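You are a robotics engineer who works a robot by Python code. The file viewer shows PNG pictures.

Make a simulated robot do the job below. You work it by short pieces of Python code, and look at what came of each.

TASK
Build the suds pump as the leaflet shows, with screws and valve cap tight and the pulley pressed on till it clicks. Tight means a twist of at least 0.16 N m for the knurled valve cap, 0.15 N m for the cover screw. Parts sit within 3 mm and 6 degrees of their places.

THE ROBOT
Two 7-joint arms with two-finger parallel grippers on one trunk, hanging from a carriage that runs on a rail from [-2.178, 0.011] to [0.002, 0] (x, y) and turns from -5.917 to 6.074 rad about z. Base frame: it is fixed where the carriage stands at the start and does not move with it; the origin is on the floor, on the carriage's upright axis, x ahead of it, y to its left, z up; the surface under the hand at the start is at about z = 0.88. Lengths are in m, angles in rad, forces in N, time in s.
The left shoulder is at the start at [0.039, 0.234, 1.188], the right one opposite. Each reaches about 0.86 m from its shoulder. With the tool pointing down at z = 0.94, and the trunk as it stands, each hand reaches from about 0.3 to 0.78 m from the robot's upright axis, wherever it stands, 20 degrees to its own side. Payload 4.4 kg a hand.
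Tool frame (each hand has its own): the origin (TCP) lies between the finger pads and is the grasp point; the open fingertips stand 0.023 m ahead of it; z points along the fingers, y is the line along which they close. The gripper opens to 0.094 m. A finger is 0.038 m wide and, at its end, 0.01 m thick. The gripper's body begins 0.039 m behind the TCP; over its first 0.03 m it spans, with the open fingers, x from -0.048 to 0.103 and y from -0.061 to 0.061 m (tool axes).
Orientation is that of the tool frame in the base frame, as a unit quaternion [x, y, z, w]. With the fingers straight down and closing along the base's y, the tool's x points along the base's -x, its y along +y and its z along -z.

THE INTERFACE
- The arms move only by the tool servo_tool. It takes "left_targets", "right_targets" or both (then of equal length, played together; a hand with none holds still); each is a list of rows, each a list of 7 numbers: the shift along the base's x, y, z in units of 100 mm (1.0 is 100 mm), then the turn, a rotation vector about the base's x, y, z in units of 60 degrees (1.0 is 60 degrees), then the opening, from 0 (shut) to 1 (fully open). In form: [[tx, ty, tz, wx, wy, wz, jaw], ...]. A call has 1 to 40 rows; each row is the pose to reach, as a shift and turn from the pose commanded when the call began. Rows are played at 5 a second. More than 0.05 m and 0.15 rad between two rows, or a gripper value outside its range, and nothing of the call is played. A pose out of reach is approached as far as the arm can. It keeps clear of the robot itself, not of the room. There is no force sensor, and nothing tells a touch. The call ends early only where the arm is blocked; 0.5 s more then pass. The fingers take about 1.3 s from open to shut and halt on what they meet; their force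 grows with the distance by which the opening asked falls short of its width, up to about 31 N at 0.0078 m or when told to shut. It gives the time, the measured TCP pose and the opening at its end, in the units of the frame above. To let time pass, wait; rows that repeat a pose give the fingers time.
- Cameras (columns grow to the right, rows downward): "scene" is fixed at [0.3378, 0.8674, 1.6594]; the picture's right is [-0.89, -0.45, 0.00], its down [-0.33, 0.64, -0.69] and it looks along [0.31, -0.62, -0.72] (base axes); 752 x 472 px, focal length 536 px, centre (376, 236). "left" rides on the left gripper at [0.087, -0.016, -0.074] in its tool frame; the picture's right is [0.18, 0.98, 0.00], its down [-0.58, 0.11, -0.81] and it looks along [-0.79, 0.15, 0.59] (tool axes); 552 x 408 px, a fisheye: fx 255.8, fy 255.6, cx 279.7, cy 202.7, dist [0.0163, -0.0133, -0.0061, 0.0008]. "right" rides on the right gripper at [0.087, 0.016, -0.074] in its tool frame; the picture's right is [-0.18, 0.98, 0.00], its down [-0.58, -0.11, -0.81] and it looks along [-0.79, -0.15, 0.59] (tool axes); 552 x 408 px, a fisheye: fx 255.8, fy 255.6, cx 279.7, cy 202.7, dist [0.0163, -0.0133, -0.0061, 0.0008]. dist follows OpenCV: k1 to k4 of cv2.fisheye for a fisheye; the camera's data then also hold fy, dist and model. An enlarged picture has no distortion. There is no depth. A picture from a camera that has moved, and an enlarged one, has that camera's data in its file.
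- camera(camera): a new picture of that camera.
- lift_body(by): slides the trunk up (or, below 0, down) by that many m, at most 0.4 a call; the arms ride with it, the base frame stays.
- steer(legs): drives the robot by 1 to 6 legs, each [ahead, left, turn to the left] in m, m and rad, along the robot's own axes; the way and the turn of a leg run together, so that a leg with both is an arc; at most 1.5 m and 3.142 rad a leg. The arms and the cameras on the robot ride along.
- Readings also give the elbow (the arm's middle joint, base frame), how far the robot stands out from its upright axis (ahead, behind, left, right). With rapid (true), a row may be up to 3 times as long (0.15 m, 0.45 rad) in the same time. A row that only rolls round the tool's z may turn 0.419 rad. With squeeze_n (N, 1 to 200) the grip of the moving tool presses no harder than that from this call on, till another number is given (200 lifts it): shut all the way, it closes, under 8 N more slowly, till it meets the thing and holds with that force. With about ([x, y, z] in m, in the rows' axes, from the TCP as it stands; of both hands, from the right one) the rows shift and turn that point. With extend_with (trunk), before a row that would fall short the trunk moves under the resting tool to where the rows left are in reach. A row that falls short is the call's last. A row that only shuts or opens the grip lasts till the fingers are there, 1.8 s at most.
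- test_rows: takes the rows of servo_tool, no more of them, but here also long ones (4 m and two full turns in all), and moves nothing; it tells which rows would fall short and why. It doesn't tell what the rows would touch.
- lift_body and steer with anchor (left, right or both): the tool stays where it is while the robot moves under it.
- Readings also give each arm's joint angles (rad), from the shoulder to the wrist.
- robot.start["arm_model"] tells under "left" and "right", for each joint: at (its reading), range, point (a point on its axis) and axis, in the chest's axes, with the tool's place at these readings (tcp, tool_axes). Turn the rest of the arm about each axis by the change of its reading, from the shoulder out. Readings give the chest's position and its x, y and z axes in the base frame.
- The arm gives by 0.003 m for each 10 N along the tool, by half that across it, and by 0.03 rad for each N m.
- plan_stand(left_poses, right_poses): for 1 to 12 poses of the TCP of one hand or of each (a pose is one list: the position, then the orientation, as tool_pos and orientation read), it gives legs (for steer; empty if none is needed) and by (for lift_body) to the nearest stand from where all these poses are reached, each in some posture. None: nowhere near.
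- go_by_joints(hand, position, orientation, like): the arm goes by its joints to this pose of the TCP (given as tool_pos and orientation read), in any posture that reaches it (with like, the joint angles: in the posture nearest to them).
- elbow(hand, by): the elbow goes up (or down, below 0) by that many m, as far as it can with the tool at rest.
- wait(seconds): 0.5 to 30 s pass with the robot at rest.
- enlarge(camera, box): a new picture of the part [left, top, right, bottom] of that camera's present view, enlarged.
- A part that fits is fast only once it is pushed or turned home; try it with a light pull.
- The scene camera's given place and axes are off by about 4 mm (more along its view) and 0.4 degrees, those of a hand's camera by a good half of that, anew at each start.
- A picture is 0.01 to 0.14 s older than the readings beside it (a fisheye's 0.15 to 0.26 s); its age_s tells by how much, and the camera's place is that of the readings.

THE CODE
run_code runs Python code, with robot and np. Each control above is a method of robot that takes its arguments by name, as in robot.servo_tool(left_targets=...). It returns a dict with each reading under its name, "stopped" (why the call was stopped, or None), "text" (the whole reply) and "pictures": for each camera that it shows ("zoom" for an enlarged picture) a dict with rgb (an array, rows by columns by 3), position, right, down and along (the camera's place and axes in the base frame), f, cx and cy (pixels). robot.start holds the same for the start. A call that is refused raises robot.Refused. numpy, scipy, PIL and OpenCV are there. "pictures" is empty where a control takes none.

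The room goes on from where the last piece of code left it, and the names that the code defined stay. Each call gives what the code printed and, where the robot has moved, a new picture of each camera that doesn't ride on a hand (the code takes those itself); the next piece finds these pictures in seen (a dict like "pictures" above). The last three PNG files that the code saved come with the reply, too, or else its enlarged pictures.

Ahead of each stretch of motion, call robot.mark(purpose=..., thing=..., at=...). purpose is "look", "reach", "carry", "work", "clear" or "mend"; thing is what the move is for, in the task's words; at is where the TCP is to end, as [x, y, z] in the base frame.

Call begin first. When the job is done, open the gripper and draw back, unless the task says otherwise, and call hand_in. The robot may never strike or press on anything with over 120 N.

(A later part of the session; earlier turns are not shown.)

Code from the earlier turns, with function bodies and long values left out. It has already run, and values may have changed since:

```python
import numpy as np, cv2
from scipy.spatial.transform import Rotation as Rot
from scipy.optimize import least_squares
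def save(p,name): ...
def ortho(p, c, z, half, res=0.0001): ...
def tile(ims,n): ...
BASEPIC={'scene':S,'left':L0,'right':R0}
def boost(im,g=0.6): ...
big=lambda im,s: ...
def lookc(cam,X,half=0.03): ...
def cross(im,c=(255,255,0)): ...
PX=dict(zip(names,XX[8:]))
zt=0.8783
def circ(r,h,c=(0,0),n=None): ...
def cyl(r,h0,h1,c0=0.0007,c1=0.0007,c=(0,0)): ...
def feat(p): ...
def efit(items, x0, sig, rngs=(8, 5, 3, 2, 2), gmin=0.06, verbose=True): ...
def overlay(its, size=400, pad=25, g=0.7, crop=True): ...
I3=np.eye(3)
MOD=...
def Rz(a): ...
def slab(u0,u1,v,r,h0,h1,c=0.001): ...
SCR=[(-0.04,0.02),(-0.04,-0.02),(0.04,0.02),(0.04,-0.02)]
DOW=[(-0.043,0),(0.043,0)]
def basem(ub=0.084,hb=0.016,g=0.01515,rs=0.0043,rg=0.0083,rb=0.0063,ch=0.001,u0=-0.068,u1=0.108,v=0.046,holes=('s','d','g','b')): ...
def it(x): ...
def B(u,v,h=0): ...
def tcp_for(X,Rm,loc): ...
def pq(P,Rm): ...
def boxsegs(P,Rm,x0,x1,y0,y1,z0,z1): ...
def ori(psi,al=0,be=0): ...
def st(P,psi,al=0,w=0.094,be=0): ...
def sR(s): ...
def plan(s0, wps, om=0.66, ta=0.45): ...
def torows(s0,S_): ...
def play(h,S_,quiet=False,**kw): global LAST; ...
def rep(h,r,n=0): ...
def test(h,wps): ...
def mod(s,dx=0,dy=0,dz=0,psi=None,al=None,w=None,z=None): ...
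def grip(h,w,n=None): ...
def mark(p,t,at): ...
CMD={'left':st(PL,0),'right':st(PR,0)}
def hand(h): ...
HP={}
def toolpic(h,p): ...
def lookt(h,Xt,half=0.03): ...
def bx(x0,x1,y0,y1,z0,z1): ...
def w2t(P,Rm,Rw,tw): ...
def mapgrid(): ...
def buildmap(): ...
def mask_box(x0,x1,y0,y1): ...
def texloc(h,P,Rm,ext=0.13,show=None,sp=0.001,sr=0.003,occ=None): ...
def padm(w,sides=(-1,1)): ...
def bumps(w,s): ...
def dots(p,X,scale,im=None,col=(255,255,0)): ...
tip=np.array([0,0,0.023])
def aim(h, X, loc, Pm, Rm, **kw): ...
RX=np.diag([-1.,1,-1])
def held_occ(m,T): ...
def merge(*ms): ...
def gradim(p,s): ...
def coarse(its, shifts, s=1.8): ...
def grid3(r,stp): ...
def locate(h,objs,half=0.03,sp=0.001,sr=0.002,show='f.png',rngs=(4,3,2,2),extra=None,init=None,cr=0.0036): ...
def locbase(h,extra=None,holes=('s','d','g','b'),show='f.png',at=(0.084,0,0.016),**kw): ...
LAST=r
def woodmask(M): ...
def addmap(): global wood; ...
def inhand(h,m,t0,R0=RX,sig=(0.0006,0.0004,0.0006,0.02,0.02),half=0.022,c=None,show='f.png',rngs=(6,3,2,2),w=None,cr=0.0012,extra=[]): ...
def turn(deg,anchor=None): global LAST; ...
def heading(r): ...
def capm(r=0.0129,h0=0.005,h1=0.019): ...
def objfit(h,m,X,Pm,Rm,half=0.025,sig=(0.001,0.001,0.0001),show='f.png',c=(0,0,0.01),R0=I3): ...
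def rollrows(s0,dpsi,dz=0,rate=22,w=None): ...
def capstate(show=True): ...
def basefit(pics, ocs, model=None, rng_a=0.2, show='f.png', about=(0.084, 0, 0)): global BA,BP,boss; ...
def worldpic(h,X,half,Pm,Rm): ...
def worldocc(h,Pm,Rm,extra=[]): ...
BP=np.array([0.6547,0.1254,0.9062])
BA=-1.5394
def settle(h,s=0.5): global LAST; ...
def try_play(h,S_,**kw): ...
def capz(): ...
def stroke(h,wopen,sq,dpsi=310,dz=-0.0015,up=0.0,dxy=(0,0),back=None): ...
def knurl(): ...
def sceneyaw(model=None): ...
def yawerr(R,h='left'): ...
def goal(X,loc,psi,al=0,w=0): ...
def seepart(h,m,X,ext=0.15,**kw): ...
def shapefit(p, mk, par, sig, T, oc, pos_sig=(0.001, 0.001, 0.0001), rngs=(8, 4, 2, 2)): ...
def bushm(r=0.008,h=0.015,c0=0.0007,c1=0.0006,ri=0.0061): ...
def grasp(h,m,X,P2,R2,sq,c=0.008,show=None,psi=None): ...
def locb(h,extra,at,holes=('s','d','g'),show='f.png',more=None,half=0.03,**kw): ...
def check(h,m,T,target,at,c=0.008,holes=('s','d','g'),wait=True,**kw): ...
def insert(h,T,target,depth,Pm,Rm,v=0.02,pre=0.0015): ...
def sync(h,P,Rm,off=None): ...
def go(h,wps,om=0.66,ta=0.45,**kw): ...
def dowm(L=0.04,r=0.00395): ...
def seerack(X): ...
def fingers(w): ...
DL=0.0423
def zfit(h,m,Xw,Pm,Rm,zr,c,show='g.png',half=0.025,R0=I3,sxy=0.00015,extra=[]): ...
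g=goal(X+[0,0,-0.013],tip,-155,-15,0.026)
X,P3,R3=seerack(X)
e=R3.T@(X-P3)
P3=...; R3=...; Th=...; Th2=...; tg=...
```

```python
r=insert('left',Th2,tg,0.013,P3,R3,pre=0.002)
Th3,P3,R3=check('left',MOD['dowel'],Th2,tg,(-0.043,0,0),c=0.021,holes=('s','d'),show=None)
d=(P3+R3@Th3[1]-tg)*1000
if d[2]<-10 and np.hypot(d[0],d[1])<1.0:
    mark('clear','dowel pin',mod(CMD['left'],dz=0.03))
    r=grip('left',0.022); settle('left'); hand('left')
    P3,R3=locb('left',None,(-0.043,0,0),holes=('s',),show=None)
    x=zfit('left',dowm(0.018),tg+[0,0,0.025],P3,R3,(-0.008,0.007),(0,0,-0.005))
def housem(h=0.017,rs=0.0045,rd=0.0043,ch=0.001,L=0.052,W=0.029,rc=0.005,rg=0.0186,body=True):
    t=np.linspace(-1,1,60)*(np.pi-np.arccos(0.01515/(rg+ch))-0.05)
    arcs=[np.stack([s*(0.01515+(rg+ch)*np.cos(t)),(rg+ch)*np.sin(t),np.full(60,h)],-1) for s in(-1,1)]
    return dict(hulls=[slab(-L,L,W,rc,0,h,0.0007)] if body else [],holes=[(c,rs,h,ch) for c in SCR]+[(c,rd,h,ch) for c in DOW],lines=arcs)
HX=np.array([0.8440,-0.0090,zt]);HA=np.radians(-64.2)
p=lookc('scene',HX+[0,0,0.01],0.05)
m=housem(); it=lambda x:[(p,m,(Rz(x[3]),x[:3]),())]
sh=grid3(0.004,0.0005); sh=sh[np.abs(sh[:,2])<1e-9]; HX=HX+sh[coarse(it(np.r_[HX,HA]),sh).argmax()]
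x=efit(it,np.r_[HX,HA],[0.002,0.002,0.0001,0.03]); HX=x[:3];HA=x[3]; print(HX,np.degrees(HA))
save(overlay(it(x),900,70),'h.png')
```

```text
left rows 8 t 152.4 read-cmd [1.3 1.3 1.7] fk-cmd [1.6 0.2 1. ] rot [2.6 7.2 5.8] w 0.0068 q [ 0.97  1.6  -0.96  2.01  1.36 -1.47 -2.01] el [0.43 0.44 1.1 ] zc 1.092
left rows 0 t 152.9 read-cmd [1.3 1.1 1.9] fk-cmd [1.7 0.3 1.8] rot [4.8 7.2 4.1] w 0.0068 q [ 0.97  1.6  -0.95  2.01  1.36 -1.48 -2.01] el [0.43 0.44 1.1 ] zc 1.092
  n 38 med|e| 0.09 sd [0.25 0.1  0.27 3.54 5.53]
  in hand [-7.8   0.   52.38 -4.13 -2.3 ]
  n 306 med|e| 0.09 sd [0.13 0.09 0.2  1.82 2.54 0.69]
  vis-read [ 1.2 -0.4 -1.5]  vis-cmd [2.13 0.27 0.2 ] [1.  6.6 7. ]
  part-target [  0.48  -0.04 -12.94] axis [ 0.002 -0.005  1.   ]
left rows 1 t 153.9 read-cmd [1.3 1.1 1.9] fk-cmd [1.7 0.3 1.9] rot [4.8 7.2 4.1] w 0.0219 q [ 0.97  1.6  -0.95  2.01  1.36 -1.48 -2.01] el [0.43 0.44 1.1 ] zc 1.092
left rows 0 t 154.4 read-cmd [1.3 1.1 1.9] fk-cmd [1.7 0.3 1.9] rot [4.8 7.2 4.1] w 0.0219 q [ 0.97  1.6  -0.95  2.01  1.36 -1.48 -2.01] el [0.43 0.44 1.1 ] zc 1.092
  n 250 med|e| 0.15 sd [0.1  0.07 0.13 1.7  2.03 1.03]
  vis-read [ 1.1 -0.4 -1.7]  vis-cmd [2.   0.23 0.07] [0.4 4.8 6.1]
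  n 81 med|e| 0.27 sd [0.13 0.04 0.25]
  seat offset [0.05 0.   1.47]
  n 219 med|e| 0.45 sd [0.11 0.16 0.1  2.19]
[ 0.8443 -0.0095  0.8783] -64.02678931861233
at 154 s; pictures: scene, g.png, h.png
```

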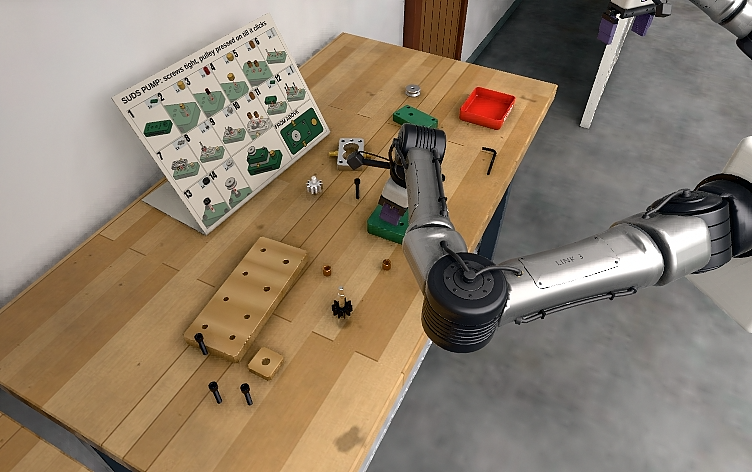

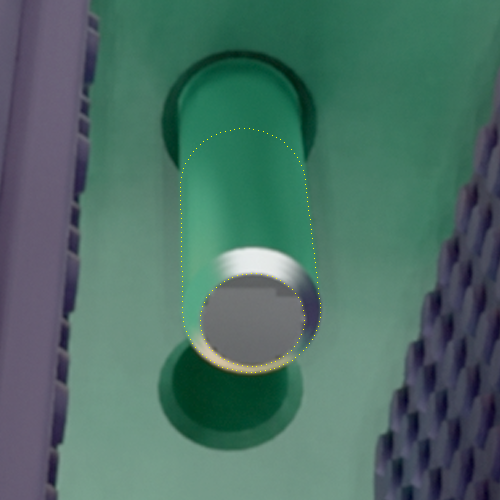

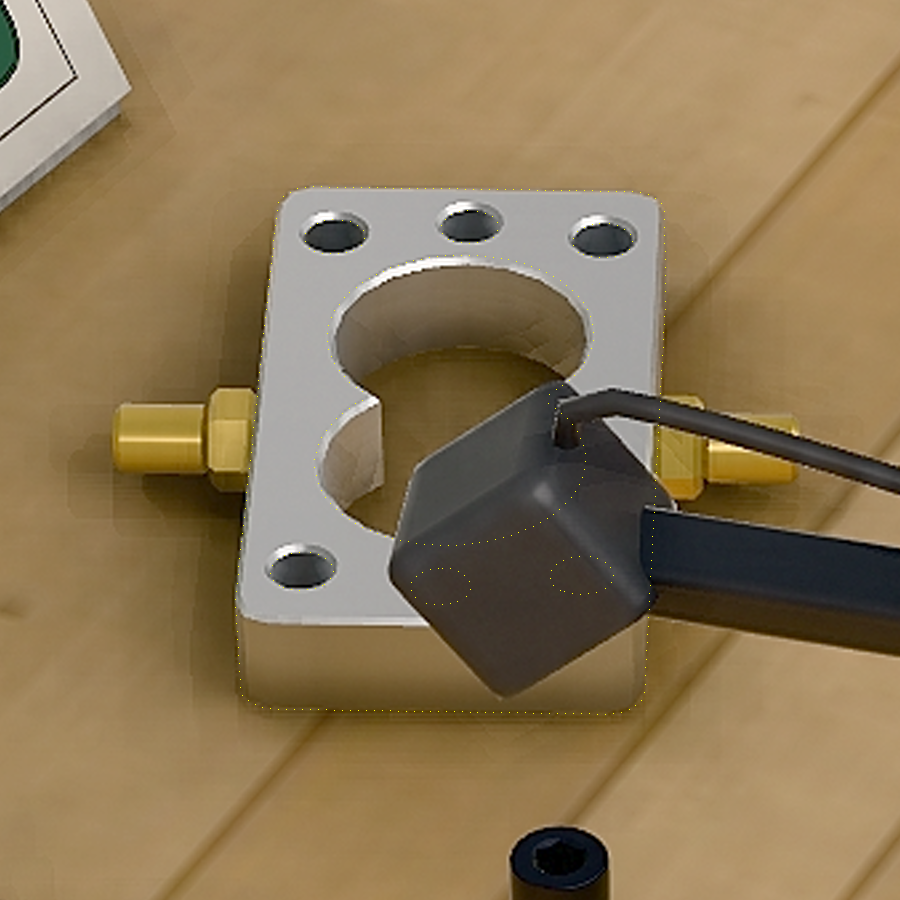

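```python
OFF=np.array([0.002,0.001,0.0005])
psi=np.degrees(HA)
g=goal(HX+Rz(HA)@[-0.0295,0,0.0035],tip,psi,0,0.078)
mark('reach','gear housing',g)
r=go('left',[(mod(CMD['left'],dz=0.02),0.08,0.004),(mod(CMD['left'],z=0.99,psi=-170,w=0.03),0.12,0.015),(mod(g,z=0.99),0.22,0.025),(mod(g,dz=0.02),0.08)],om=0.72); settle('left')
P,Rm=hand('left'); P2,R2=texloc('left',P,Rm,ext=0.15)
def flatfit(h,m,X,A,Pm,Rm,looks,show='f.png',zs=0.0001,extra=[]):
    pics=[lookt(h,Rm.T@(X+Rz(A)@np.array(c)-Pm),hf) for c,hf in looks]; oc=fingers(LAST[h+'_gripper_width'])+extra
    it=lambda x:[(p,m,w2t(Pm,Rm,Rz(x[3]),x[:3]),oc) for p in pics]
    sh=grid3(0.002,0.0004); sh=sh[np.abs(sh[:,2])<1e-9]; X0=X+sh[coarse(it(np.r_[X,A]),sh@Rm).argmax()]
    x=efit(it,np.r_[X0,A],[0.001,0.001,zs,0.02],rngs=(5,3,2,2)); print('  obj',np.round(x[:3],4),'%.2f deg'%np.degrees(x[3]),'moved',np.round((x[:3]-X)*1000,2))
    if show: save(tile([overlay([i],650,30) for i in it(x)],len(pics)),show)
    return x[:3],x[3]
for hh in (0.0162,0.0166,0.017):
    X_,A_=flatfit('left',housem(hh),HX,HA,P2,R2,[((-0.03,0,0.015),0.04)],show=None)
X_,A_=flatfit('left',housem(0.0166),HX,HA,P2,R2,[((-0.035,0,0.012),0.038),((0.01,0,0.015),0.045)])
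```

```text
left rows 21 t 159.0 read-cmd [0.9 1.6 0.7] fk-cmd [0.4 0.8 3.7] rot [ 1.7 -1.1  0.3] w 0.0779 q [ 1.34  0.78 -1.01  0.8   1.17 -1.74 -0.51] el [0.55 0.18 1.05] zc 1.095
left rows 0 t 159.5 read-cmd [1.  1.4 1.1] fk-cmd [0.4 0.8 3.7] rot [ 1.7 -1.1  0.3] w 0.0779 q [ 1.34  0.78 -1.01  0.8   1.17 -1.74 -0.51] el [0.55 0.18 1.05] zc 1.095
  tex n 99 med 0.05 d [ 1.8 -0.1 -1.3 -0.1  0.  -0.5] sd [0.1 0.1 0.1 1.2 1.5 0.5] tex-cmd [2.31 0.81 1.19] [ 2.1 -1.  -0.6]
  n 288 med|e| 0.32 sd [0.03 0.04 0.07 0.89]
  obj [ 0.8445 -0.0098  0.8784] -64.20 deg moved [ 0.18 -0.29  0.14]
  n 324 med|e| 0.20 sd [0.03 0.04 0.07 0.72]
  obj [ 0.8445 -0.0098  0.8784] -64.14 deg moved [ 0.18 -0.32  0.06]
  n 306 med|e| 0.17 sd [0.03 0.04 0.06 0.75]
  obj [ 0.8445 -0.0098  0.8783] -64.16 deg moved [ 0.21 -0.35 -0.02]
  n 561 med|e| 0.22 sd [0.02 0.03 0.05 0.49]
  obj [ 0.8445 -0.0097  0.8785] -64.14 deg moved [ 0.18 -0.24  0.21]
at 159 s; pictures: scene, f.png
```

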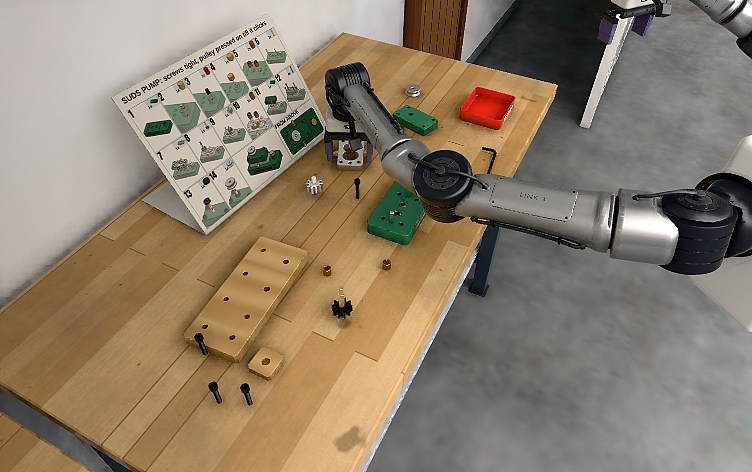

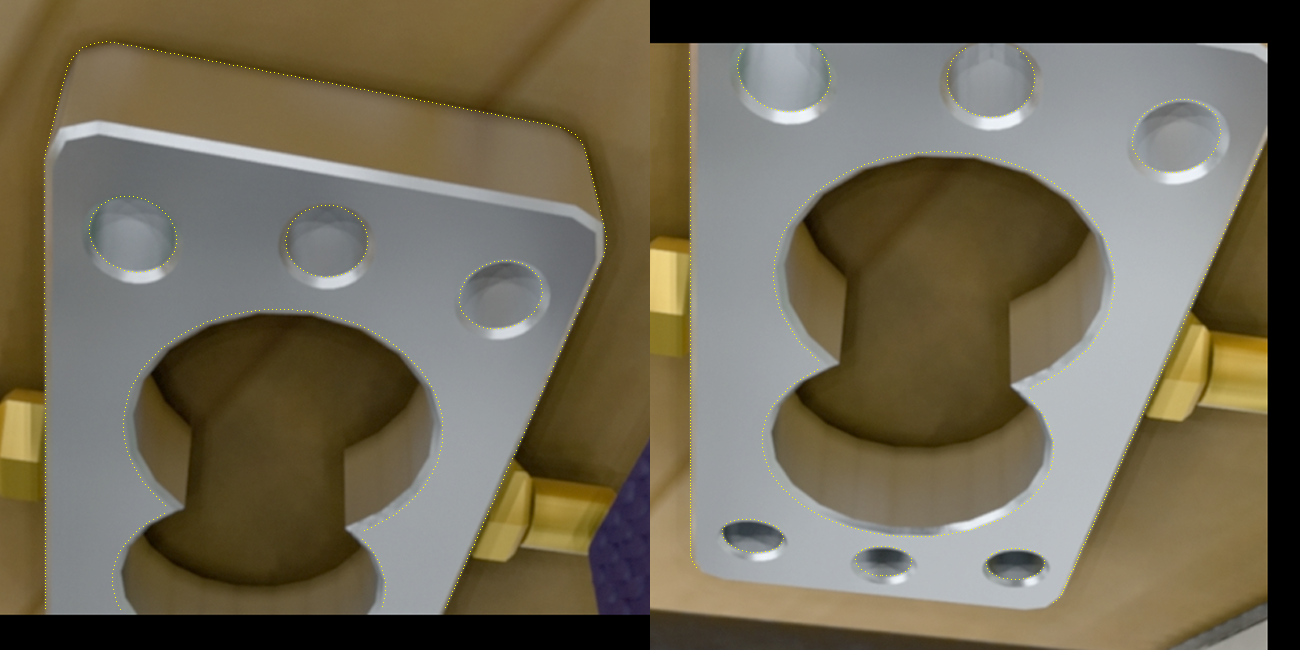

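```python
MOD['house']=housem(0.017,rs=0.0044,rg=0.0184)
HX,HA=X_,A_; HX[2]=zt
g=aim('left',HX+Rz(HA)@[-0.0295,0,0.004],tip,P2,R2,w=0.072,psi=CMD['left'][3]+np.degrees(HA)-np.degrees(np.arctan2(-R2[1,0],-R2[0,0])))
r=go('left',[(g,0.05)]); r=grip('left',0,200)
P,Rm=hand('left'); P2,R2=texloc('left',P,Rm,ext=0.15)
X_,A_=flatfit('left',MOD['house'],HX,HA,P2,R2,[((-0.035,0,0.012),0.038),((0.01,0,0.015),0.045)],show=None)
Th=w2t(P2,R2,Rz(A_),X_); print(Th[1]*1000,Rot.from_matrix(RX@Th[0]).as_rotvec())
def inhand6(h,m,T,looks,sig=(0.0004,0.0003,0.0004,0.01,0.01,0.005),show='g.png'):
    pics=[lookt(h,T[1]+T[0]@np.array(c),hf) for c,hf in looks]; oc=fingers(LAST[h+'_gripper_width'])
    c0=T[0].T@(tip-T[1])
    def TT(x): R=T[0]@Rot.from_rotvec(x[3:]).as_matrix(); return (R,tip+x[:3]-R@c0)
    it=lambda x:[(p,m,TT(x),oc) for p in pics]
    x=efit(it,np.zeros(6),sig,rngs=(8,4,2,2)); print('  slip in hand',np.round(x*1000,2))
    if show: save(tile([overlay([i],550,30) for i in it(x)],len(pics)),show)
    return TT(x)
def goalT(T,Xw,A):
    Rm=Rz(A)@T[0].T; so=least_squares(lambda a:Rot.from_matrix(ori(*a)@Rm.T).as_rotvec(),[CMD['left'][3],CMD['left'][4],0]); return st(Xw-Rm@T[1]-OFF,so.x[0],so.x[1],0,so.x[2])
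hov=goalT(Th,B(0,0,0.0265+0.006),BA); print(hov)
if abs(LAST['left_gripper_width']-0.057)<0.003:
    mark('carry','gear housing',mod(hov,dz=-0.032))
    r=go('left',[(mod(CMD['left'],z=0.985),0.1,0.02),(mod(hov,z=0.985),0.18,0.015),(hov,0.04)]); settle('left'); hand('left')
    HL=[((-0.035,0,0.012),0.038),((0.01,0,0.015),0.045)]
    Th2=inhand6('left',MOD['house'],Th,HL)
    save(big(BASEPIC['left']['rgb'],1.5),'h.png')
    P3,R3=locb('left',held_occ(MOD['house'],Th2),(-0.05,0,0),holes=('s',),half=0.05)
    for u in(-0.043,0.043): print('hole-dowel',np.round((P3+R3@(Th2[1]+Th2[0]@[u,0,0])-B(u,0,0.0265))*1000,2))
    print('axis',R3@Th2[0][:,2])
```

```text
left rows 5 t 160.8 read-cmd [0.6 0.6 3.6] fk-cmd [0.6 1.5 4.2] rot [ 1.7 -1.1  1.7] w 0.0717 q [ 1.31  0.78 -1.    0.79  1.17 -1.71 -0.52] el [0.55 0.18 1.04] zc 1.095
left rows 1 t 161.9 read-cmd [0.6 0.5 3.6] fk-cmd [0.6 1.5 4.2] rot [ 1.7 -1.1  1.7] w 0.0576 q [ 1.31  0.78 -1.    0.79  1.17 -1.71 -0.52] el [0.55 0.18 1.04] zc 1.095
  tex n 112 med 0.07 d [ 2.1 -0.6 -1.7 -0.4  0.1 -0.3] sd [0.1 0.1 0.  1.1 1.2 0.5] tex-cmd [2.58 0.82 2.04] [ 1.8 -0.1  1. ]
  n 436 med|e| 0.42 sd [0.03 0.04 0.06 0.72]
  obj [ 0.8447 -0.0098  0.8782] -64.28 deg moved [ 0.19 -0.12 -0.15]
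[-29.5908  -0.1586  27.9511] [-0.0009 -0.0015 -0.004 ]
[  0.6518   0.1539   0.9662 -87.9723  -0.0879   0.0489   0.    ]
left rows 14 t 165.2 read-cmd [1.4 0.4 3. ] fk-cmd [ 1.  -0.   1.6] rot [ 1.3 -2.   2.8] w 0.0576 q [ 1.06  1.47 -0.9   1.83  1.56 -1.74 -0.52] el [0.46 0.41 1.08] zc 1.091
left rows 0 t 165.7 read-cmd [1.3 0.3 2.9] fk-cmd [ 0.9 -0.9  1.3] rot [ 1.3 -2.   2.8] w 0.0576 q [ 1.06  1.47 -0.9   1.83  1.56 -1.74 -0.52] el [0.46 0.41 1.08] zc 1.091
  n 503 med|e| 0.25 sd [0.06 0.02 0.07 1.55 1.68 0.72]
  slip in hand [ 0.01  0.   -0.   -1.28  2.57  0.77]
  n 285 med|e| 0.14 sd [0.18 0.2  0.13 2.42 2.5  1.21]
  vis-read [ 1.3  0.1 -0.8]  vis-cmd [2.03 0.26 0.94] [1.7 0.  4.6]
hole-dowel [-0.05 -0.67  6.5 ]
hole-dowel [ 0.41 -0.65  6.13]
axis [ 0.0014 -0.0042  1.    ]
at 166 s; pictures: scene, g.png, h.png, f.png
```

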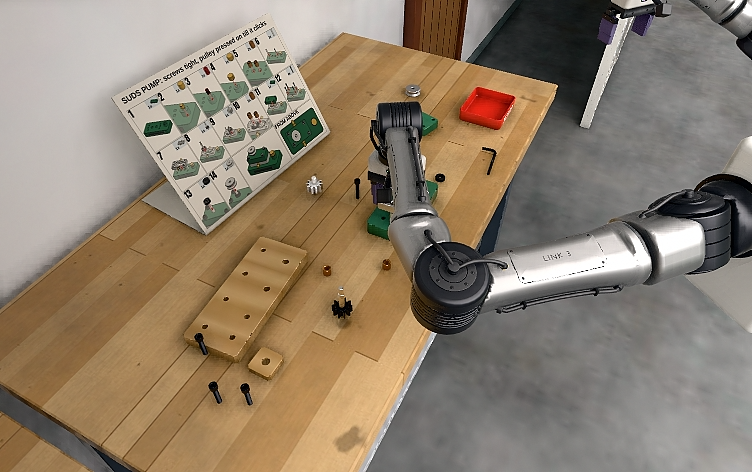

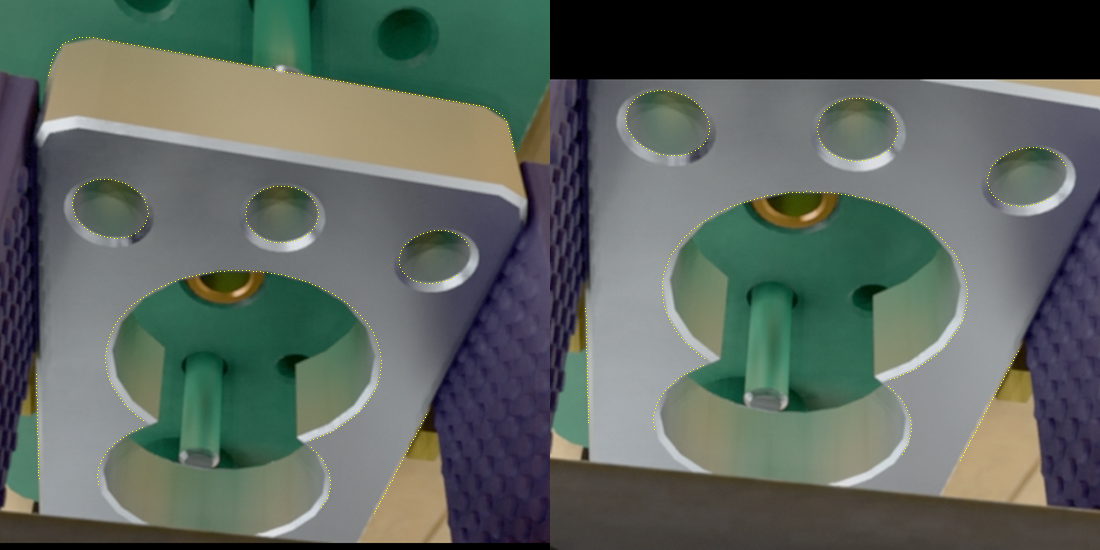

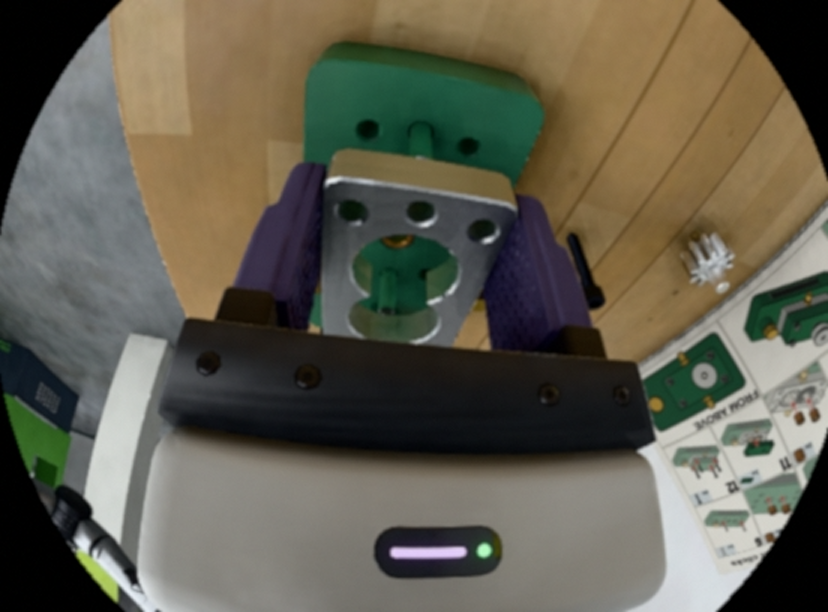

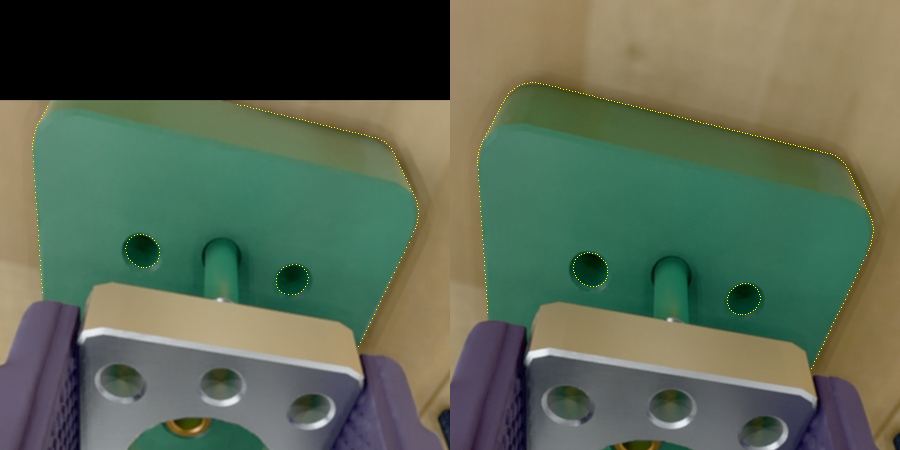

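```python
def aimT(h,T,Xw,A,Pm,Rm,level=True):
    # command state that brings the held part to pose (Rz(A),Xw)
    Rt=Rz(A)@T[0].T; Rc=Rt@Rm.T@sR(CMD[h]); s=CMD[h].copy()
    s[3:6]=least_squares(lambda a:Rot.from_matrix(ori(*a)@Rc.T).as_rotvec(),s[3:6]).x
    s[:3]+=(Xw-Rt@T[1])-Pm; return s
g=aimT('left',Th2,B(0,0,0.0265-0.006),BA,P3,R3); print(g-CMD['left'])
r=go('left',[(mod(g,dz=0.008),0.015,0.001),(g,0.015)]); settle('left'); hand('left')
def hcheck():
    T=inhand6('left',MOD['house'],Th2,HL)
    P3,R3=locb('left',held_occ(MOD['house'],T),(-0.05,0,0),holes=('s',),half=0.05)
    for u in(-0.043,0.043): print('hole-base',np.round((P3+R3@(T[1]+T[0]@[u,0,0])-B(u,0,0))*1000,2))
    return T,P3,R3
Th3,P3,R3=hcheck()
```

```text
[-0.0001  0.0008 -0.0124 -0.3067  0.2443  0.0723  0.    ]
left rows 7 t 167.1 read-cmd [1.1 1.1 1.4] fk-cmd [0.3 0.6 0.7] rot [-1.5 -2.1  1.1] w 0.0576 q [ 1.03  1.49 -0.92  1.84  1.56 -1.68 -0.53] el [0.45 0.41 1.08] zc 1.091
left rows 0 t 167.6 read-cmd [1.1 1.2 1.7] fk-cmd [0.3 0.8 1.4] rot [-1.5 -2.1  1.1] w 0.0576 q [ 1.03  1.49 -0.92  1.84  1.56 -1.69 -0.53] el [0.45 0.41 1.08] zc 1.091
  n 510 med|e| 0.22 sd [0.06 0.02 0.07 1.53 1.62 0.73]
  slip in hand [ 0.1  -0.02 -0.12 -0.29  2.62  0.12]
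  n 214 med|e| 0.13 sd [0.16 0.18 0.14 2.66 2.62 1.37]
  vis-read [ 1.   0.6 -0.6]  vis-cmd [1.46 1.47 0.91] [-0.9 -3.6  1.3]
hole-base [-0.44  1.25 20.59]
hole-base [-0.71  1.24 20.59]
at 168 s; pictures: scene, g.png, f.png
```

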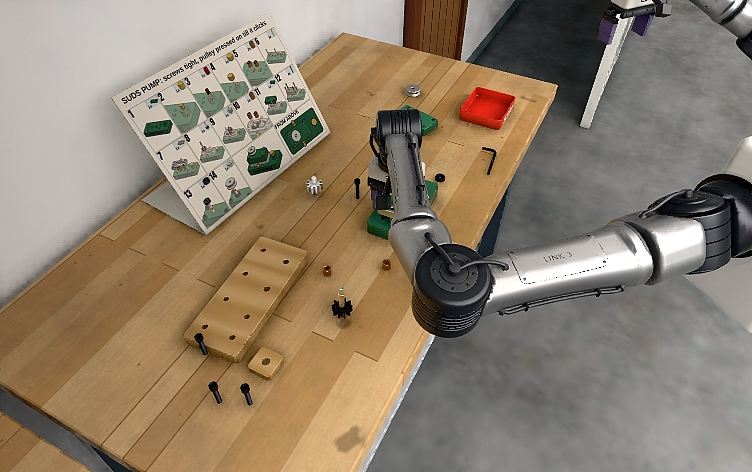

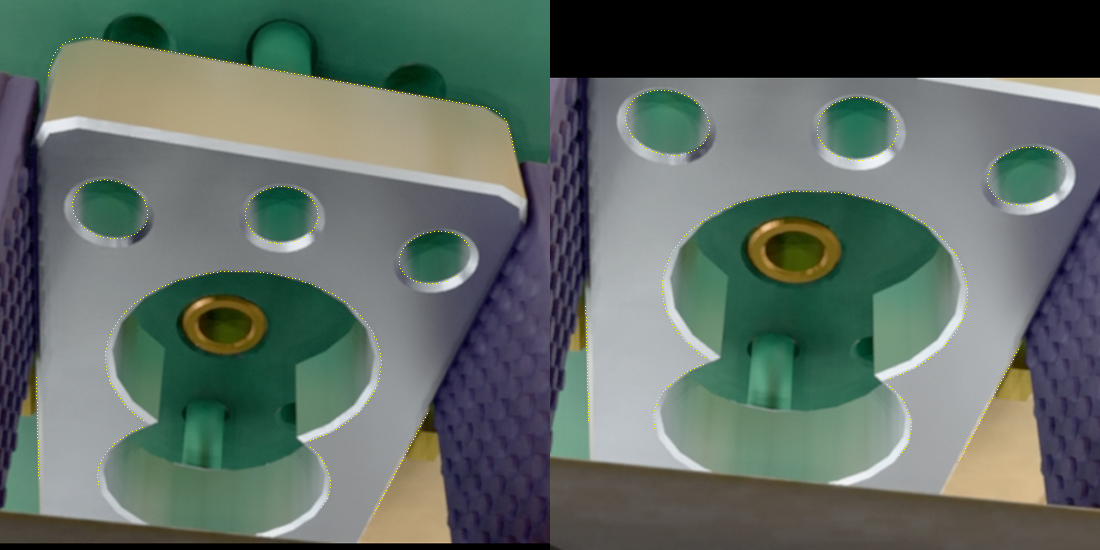

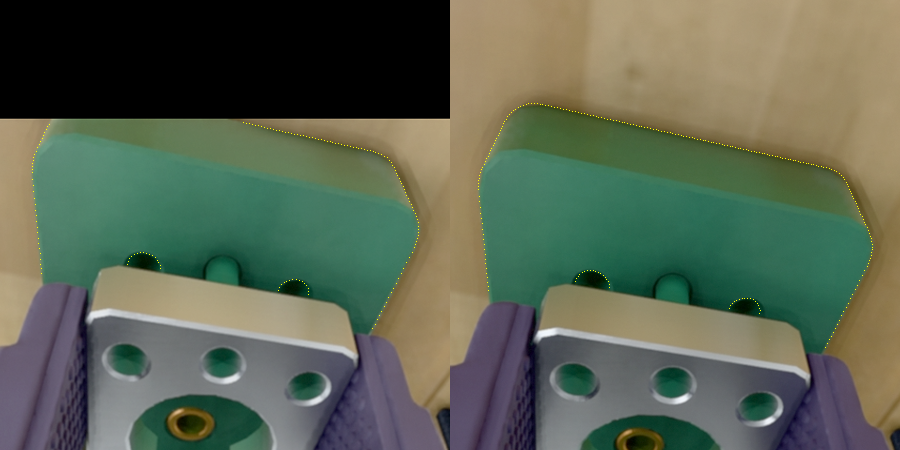

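```python
g=mod(CMD['left'],dx=0.0005,dy=-0.001,dz=-0.0206)
r=go('left',[(mod(g,dz=0.018),0.015,0.001),(g,0.025)]); settle('left'); hand('left')
Th3,P3,R3=hcheck()
```

```text
left rows 7 t 169.7 read-cmd [ 0.2 -0.4  1.8] fk-cmd [1.2 0.  1.4] rot [-0.1 -0.7  1.1] w 0.0576 q [ 1.    1.48 -0.94  1.83  1.54 -1.64 -0.54] el [0.45 0.41 1.07] zc 1.091
left rows 0 t 170.2 read-cmd [ 0.2 -0.5  1.8] fk-cmd [ 1.  -0.1  1.4] rot [-0.1 -0.7  1.1] w 0.0576 q [ 1.    1.48 -0.94  1.83  1.54 -1.64 -0.54] el [0.45 0.41 1.07] zc 1.091
  n 440 med|e| 0.22 sd [0.07 0.03 0.07 1.71 1.92 0.79]
  slip in hand [-0.16 -0.04  0.02 -2.39 -6.35  0.29]
  n 212 med|e| 0.10 sd [0.12 0.13 0.12 2.76 2.67 1.4 ]
  vis-read [ 1.9  0.8 -0.3]  vis-cmd [2.3  0.91 1.39] [ 1.4 -0.4  0.9]
hole-base [ 0.79 -0.55  0.24]
hole-base [ 0.5  -0.56  0.82]
at 170 s; pictures: scene, g.png, f.png
```

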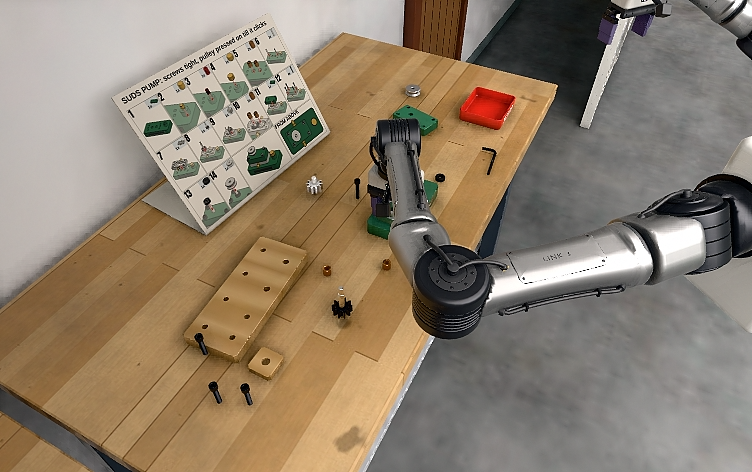

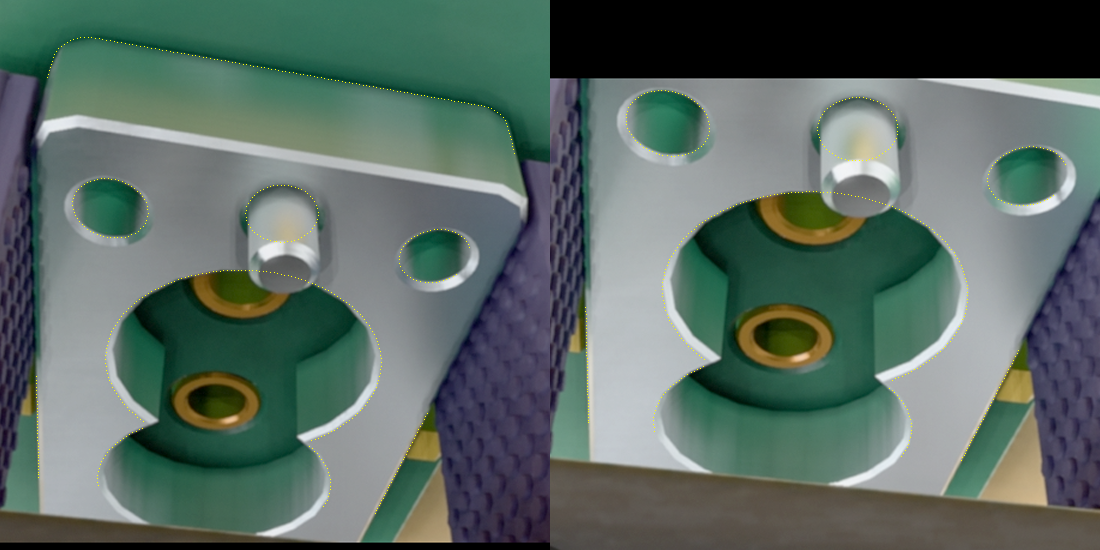

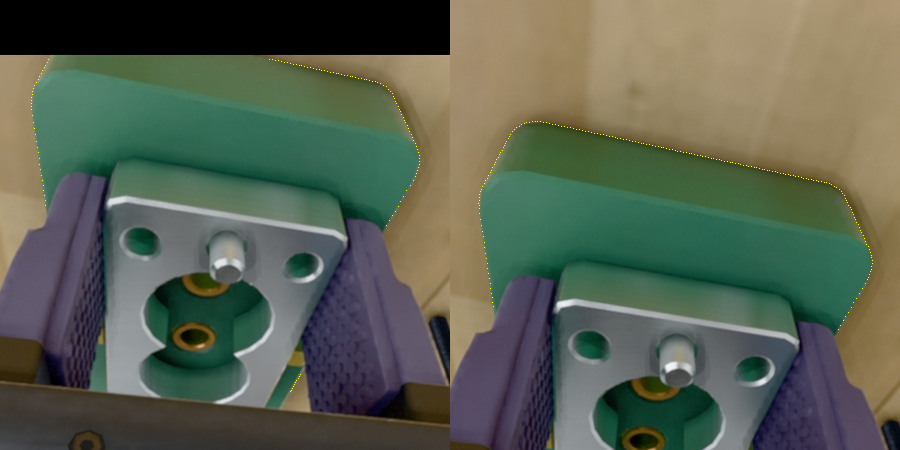

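```python
r=go('left',[(mod(CMD['left'],dx=-0.0005,dy=0.0004,dz=-0.0005),0.01)])
mark('clear','gear housing',mod(CMD['left'],dz=0.04))
r=grip('left',0.072); settle('left'); hand('left')
P3,R3=locb('left',held_occ(MOD['house'],Th3),(-0.05,0,0),holes=('s',),half=0.05,show=None)
X_,A_=flatfit('left',MOD['house'],BP.copy(),BA,P3,R3,HL,zs=0.0005,show=None); print(np.degrees(A_-BA))
PX['drive']=np.array([0.6385,0.3948,zt]); PX['idler']=np.array([0.8503,0.1411,zt])
ims=[]
for n in ('drive','idler'):
    p=lookc('scene',PX[n]+[0,0,0.03],0.03); ims.append(cross(boost(ortho(p,PX[n],zt+0.030,0.024,0.00008),0.5)))
save(tile(ims,2),'g.png')
```

```text
left rows 1 t 170.5 read-cmd [ 0.7 -0.9  2.3] fk-cmd [ 1.5 -0.5  1.9] rot [-0.1 -0.7  1.1] w 0.0576 q [ 1.    1.48 -0.94  1.83  1.54 -1.64 -0.54] el [0.45 0.41 1.07] zc 1.091
left rows 1 t 171.5 read-cmd [2.4 0.1 3.7] fk-cmd [ 3.1 -0.4  2.4] rot [-0.1 -0.7  1.1] w 0.0718 q [ 1.    1.48 -0.94  1.83  1.54 -1.64 -0.54] el [0.45 0.41 1.08] zc 1.091
left rows 0 t 172.0 read-cmd [2.4 0.1 3.7] fk-cmd [ 2.9 -0.2  1.7] rot [-0.1 -0.7  1.1] w 0.0718 q [ 1.    1.48 -0.94  1.83  1.54 -1.64 -0.54] el [0.45 0.41 1.08] zc 1.091
  n 180 med|e| 0.14 sd [0.13 0.13 0.18 2.64 2.62 1.35]
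  vis-read [ 1.6  0.2 -0.1]  vis-cmd [4.05 0.14 2.32] [ 0.3 -1.7  1.3]
  n 556 med|e| 0.17 sd [0.02 0.04 0.05 0.62]
  obj [0.6553 0.1252 0.9069] -88.32 deg moved [ 0.58 -0.22  0.7 ]
-0.11851611657486309
at 172 s; pictures: scene, g.png
```

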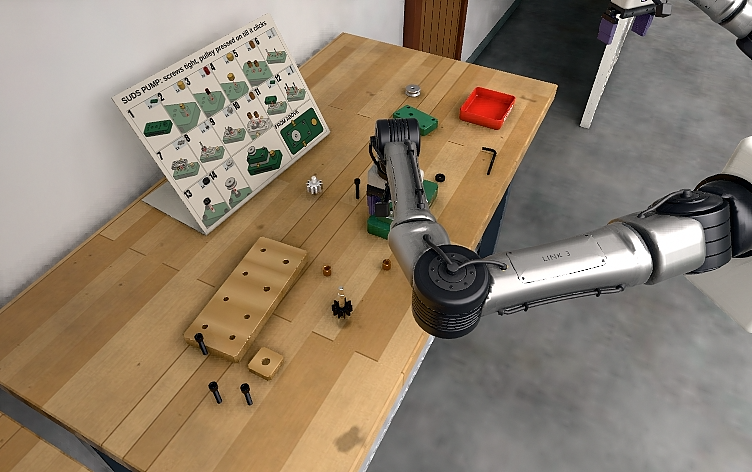

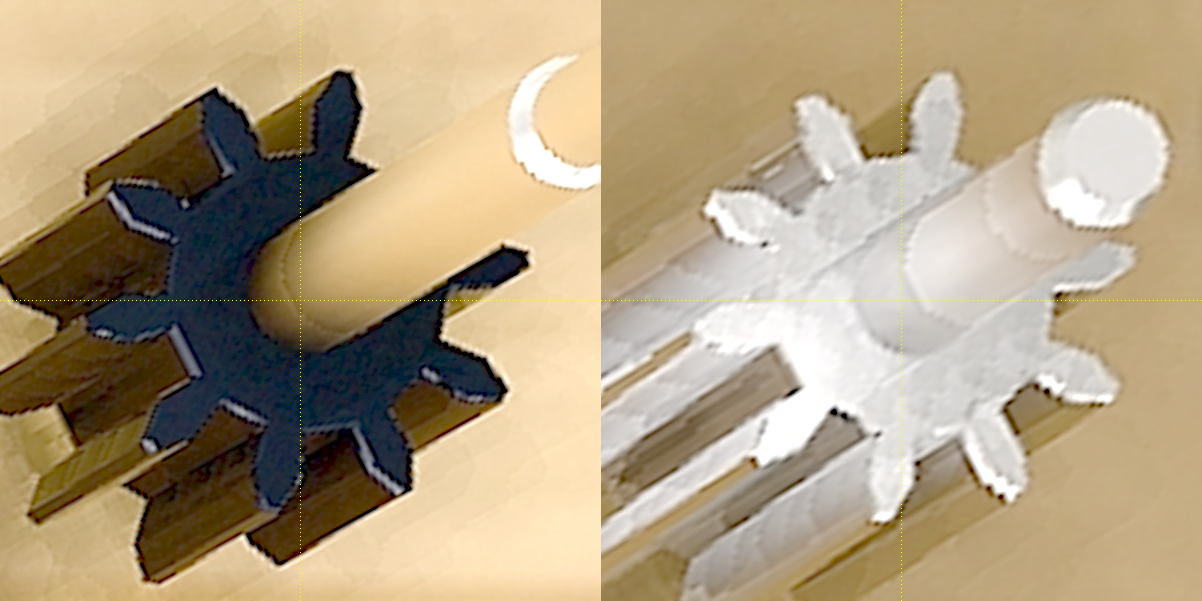

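```python
TOOTH=np.array([[0.0108,0.0014],[0.0141,0.00183],[0.0153,0.00175],[0.0166,0.0013],[0.018,0.0006]]); TOOTH=np.r_[TOOTH,(TOOTH*[1,-1])[::-1]]
def gearm(kind,teeth=True,stub=True,top=False):
    H=[cyl(0.0113,0.014,0.030,0.0003,0.0003)]; L=[]
    for k in range(10):
        R=Rz(k*np.pi/5); H.append(np.r_[np.c_[TOOTH,np.full(10,0.0142)],np.c_[TOOTH,np.full(10,0.0298)]]@R.T)
        L.append(np.c_[TOOTH[1:-1],np.full(8,0.0299)]@R.T)
    if not teeth: H=[]
    if stub: H.append(cyl(0.00495,0,0.0145,0.001,0))
    if kind=='drive': H+=[cyl(0.00495,0.0295,0.062,0,0.001),cyl(0.00395,0.061,0.078,0,0.001)]; C=[circ(0.00297,0.078)]
    else: H+=[cyl(0.00495,0.0295,0.046,0,0.001)]; C=[circ(0.00397,0.046)]
    return dict(hulls=H,curves=C,lines=L if top else [])
ims=[];GA={}
for n,a in (('drive',-9),('idler',-8)):
    p=lookc('scene',PX[n]+[0,0,0.035],0.03); m=gearm(n); X=PX[n]+[0.0005,-0.0007,0]
    it=lambda x:[(p,m,(Rz(x[3]),x[:3]),())]
    x=efit(it,np.r_[X,np.radians(a)],[0.001,0.001,0.0001,0.03],rngs=(4,3,2,2)); PX[n]=x[:3];GA[n]=x[3]; print(n,x[:3],np.degrees(x[3])); ims.append(overlay(it(x),550,20))
save(tile(ims,2),'h.png')
OFF=np.array([0.003,0.0007,0.0015])
g=goal(PX['drive']+[0,0,0.047],tip,-88,0,0.034)
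mark('reach','drive gear',g)
r=go('left',[(mod(CMD['left'],dz=0.025),0.08,0.004),(mod(CMD['left'],z=1.01),0.12,0.025),(mod(g,z=1.01),0.22,0.02),(mod(g,dz=0.02),0.1,0.005),(g,0.05)]); settle('left')
P,Rm=hand('left'); P2,R2=texloc('left',P,Rm,ext=0.17)
X_,A_=flatfit('left',gearm('drive'),PX['drive'],GA['drive'],P2,R2,[((0,0,0.04),0.04)]); print(R2.T@(X_-P2)*1000)
```

```text
n 157 med|e| 0.24 sd [0.07 0.1  0.1  4.26]
drive [0.6394 0.3941 0.8783] -9.699839538025923
  n 93 med|e| 0.16 sd [0.12 0.15 0.1  7.94]
idler [0.8508 0.14   0.8783] -7.950724144210002
left rows 15 t 175.5 read-cmd [1.3 0.1 4.2] fk-cmd [ 1.2 -0.6  2.7] rot [ 4.2  1.5 -1. ] w 0.0341 q [ 1.1   1.94 -1.24  1.67  1.72 -1.44 -1.12] el [0.33 0.5  1.15] zc 1.091
left rows 0 t 176.0 read-cmd [1.3 0.2 4.3] fk-cmd [ 1.2 -0.6  2.7] rot [ 5.7  0.1 -1. ] w 0.0341 q [ 1.1   1.94 -1.24  1.67  1.72 -1.44 -1.12] el [0.33 0.5  1.15] zc 1.091
  tex n 134 med 0.06 d [ 1.2  1.  -1.  -1.3 -0.1  1.4] sd [0.1 0.1 0.1 0.8 1.  0.4] tex-cmd [2.16 0.77 2.33] [ 3.   0.1 -0.1]
  n 199 med|e| 0.19 sd [0.03 0.07 0.09 2.09]
  obj [0.6392 0.394  0.8783] -9.72 deg moved [-0.18 -0.08 -0.01]
[-0.3901  0.6507 70.8417]
at 176 s; pictures: scene, h.png, f.png
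```

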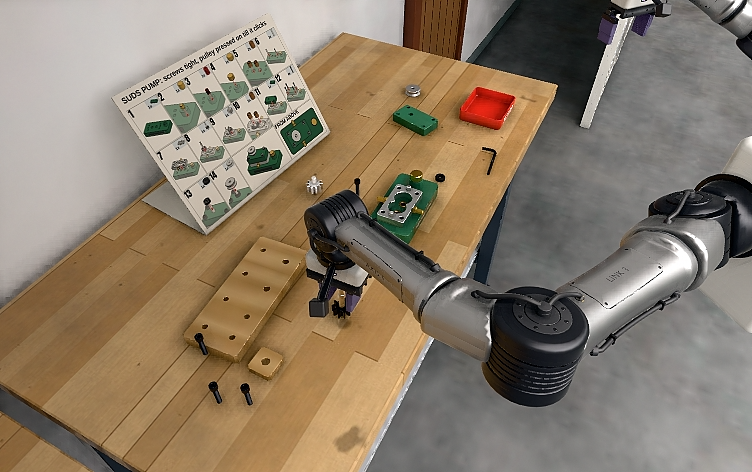

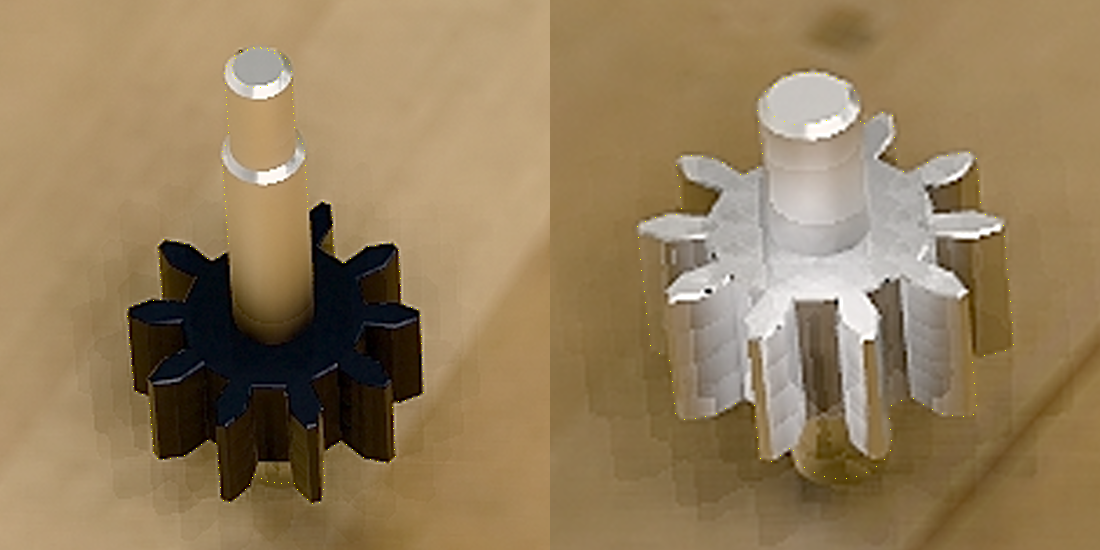

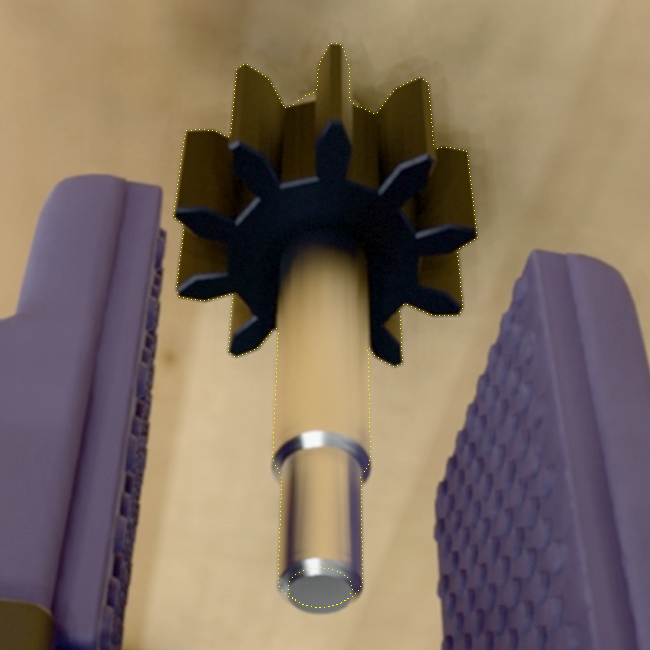

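```python
p=lookc('scene',B(0.015,0,0.005),0.06)
mb=dict(hulls=basem()['hulls']); capo=[cyl(0.0145,0,0.032,0,0,(0.084,0))@Rz(BA).T+BP, slab(-0.008,0.008,0.052,0.002,0,0.017)@Rz(BA).T+BP]
xb=efit(lambda x:[(p,mb,(Rz(x[3]),x[:3]),capo)],np.r_[BP,BA],[0.001,0.001,0.0001,0.02],rngs=(3,2,2)); print('base',(xb-np.r_[BP,BA])*1000)
xh=efit(lambda x:[(p,MOD['house'],(Rz(x[3]),x[:3]),())],np.r_[BP,BA],[0.001,0.001,0.0003,0.02],rngs=(3,2,2)); print('house',(xh-np.r_[BP,BA])*1000)
save(overlay([(p,mb,(Rz(xb[3]),xb[:3]),capo),(p,MOD['house'],(Rz(xh[3]),xh[:3]),())],900,10),'h.png')
r=grip('left',0,20); hand('left')
Th=w2t(P2,R2,Rz(A_),X_); Th[1][1]=0.0001
GL=[((0,0,0.04),0.04)]
Th=inhand6('left',gearm('drive'),Th,GL,sig=(0.0003,0.0003,0.0003,0.01,0.01,0.02),show=None); print(Th[1]*1000)
tg=B(-0.01515,0,-0.014)
hov=goal(tg+[0,0,0.021],Th[1],-88)
mark('carry','drive gear',mod(hov,dz=-0.021))
r=go('left',[(mod(CMD['left'],z=hov[2]+0.04),0.1,0.03),(mod(hov,dz=0.04),0.2,0.012),(hov,0.05)]); settle('left'); hand('left')
def asmloc(h,extra,at=(0,0,0.017),half=0.05,house=True,show='f.png',**kw):
    Rb=Rz(BA); Tb=w2t(*HP[h],Rb,BP); tt=lambda a:a@Tb[0].T+Tb[1]
    oc=[tt(cyl(0.0145,0,0.032,0,0,(0.084,0))),tt(slab(-0.008,0.008,0.052,0.002,0,0.017))]+[tt(cyl(0.0048,0.015,0.0275,0,0,c)) for c in DOW]
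    hm=dict(MOD['house']); hm['holes']=hm['holes'][:4]
    objs=[(merge(mb,dict(holes=hm['holes'])),Rb,BP,B(0.02,0,0),0.085),(hm,Rb,BP+HOFF,B(*at),half)]
    return locate(h,objs,extra=(extra or [])+oc,show=show,sr=0.003,**kw)
HOFF=np.zeros(3)
Th2=inhand6('left',gearm('drive'),Th,GL,sig=(0.0003,0.0003,0.0003,0.01,0.01,0.02))
P3,R3=asmloc('left',held_occ(dict(hulls=[cyl(0.0185,0.0135,0.0305),cyl(0.0055,0,0.079)]),Th2),at=(-0.025,0,0.017),half=0.04)
print('stub-target',np.round((P3+R3@Th2[1]-tg)*1000,2),'gear',np.round((P3+R3@(Th2[1]+Th2[0]@[0,0,0.014])-B(-0.01515,0,0.017))*1000,2),'axis',R3@Th2[0][:,2])
```

```text
n 188 med|e| 0.11 sd [0.07 0.17 0.1  1.  ]
base [-0.1229 -0.0921 -0.0012 -1.2123]
  n 321 med|e| 0.28 sd [0.13 0.28 0.27 1.47]
house [ 0.5791 -0.3929 -0.17   -1.6276]
left rows 1 t 177.6 read-cmd [1.4 0.2 4.4] fk-cmd [ 1.2 -0.6  2.7] rot [ 5.7  0.1 -1. ] w 0.0093 q [ 1.1   1.94 -1.24  1.67  1.72 -1.44 -1.12] el [0.33 0.5  1.15] zc 1.091
  n 98 med|e| 0.34 sd [0.18 0.08 0.19 3.1  2.83 5.02]
  slip in hand [-0.22  0.06 -0.22 10.25  3.71 11.07]
[-0.0908  0.0882 70.6201]
left rows 16 t 181.3 read-cmd [0.9 0.1 2.5] fk-cmd [ 0.4 -0.8  3.3] rot [ 4.2  1.5 -1. ] w 0.0093 q [ 1.08  1.42 -0.86  1.82  1.56 -1.8  -0.5 ] el [0.46 0.4  1.07] zc 1.094
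left rows 0 t 181.8 read-cmd [0.8 0.1 2.6] fk-cmd [ 0.1 -1.   3.3] rot [ 4.2  1.5 -1. ] w 0.0093 q [ 1.08  1.42 -0.86  1.82  1.56 -1.8  -0.5 ] el [0.46 0.4  1.07] zc 1.094
  n 67 med|e| 0.34 sd [0.19 0.12 0.2  3.38 4.84 6.03]
  slip in hand [-0.    0.08 -0.08  3.97  1.18 -1.17]
  n 319 med|e| 0.14 sd [0.14 0.13 0.13 1.68 2.13 0.81]
  vis-read [ 1.1  0.3 -1.7]  vis-cmd [ 1.5  -0.13  0.93] [ 4.3 -1.2  3. ]
stub-target [-1.37 -0.33 20.51] gear [-1.35 -0.56  3.51] axis [ 0.0013 -0.0161  0.9999]
at 182 s; pictures: scene, h.png, g.png, f.png
```

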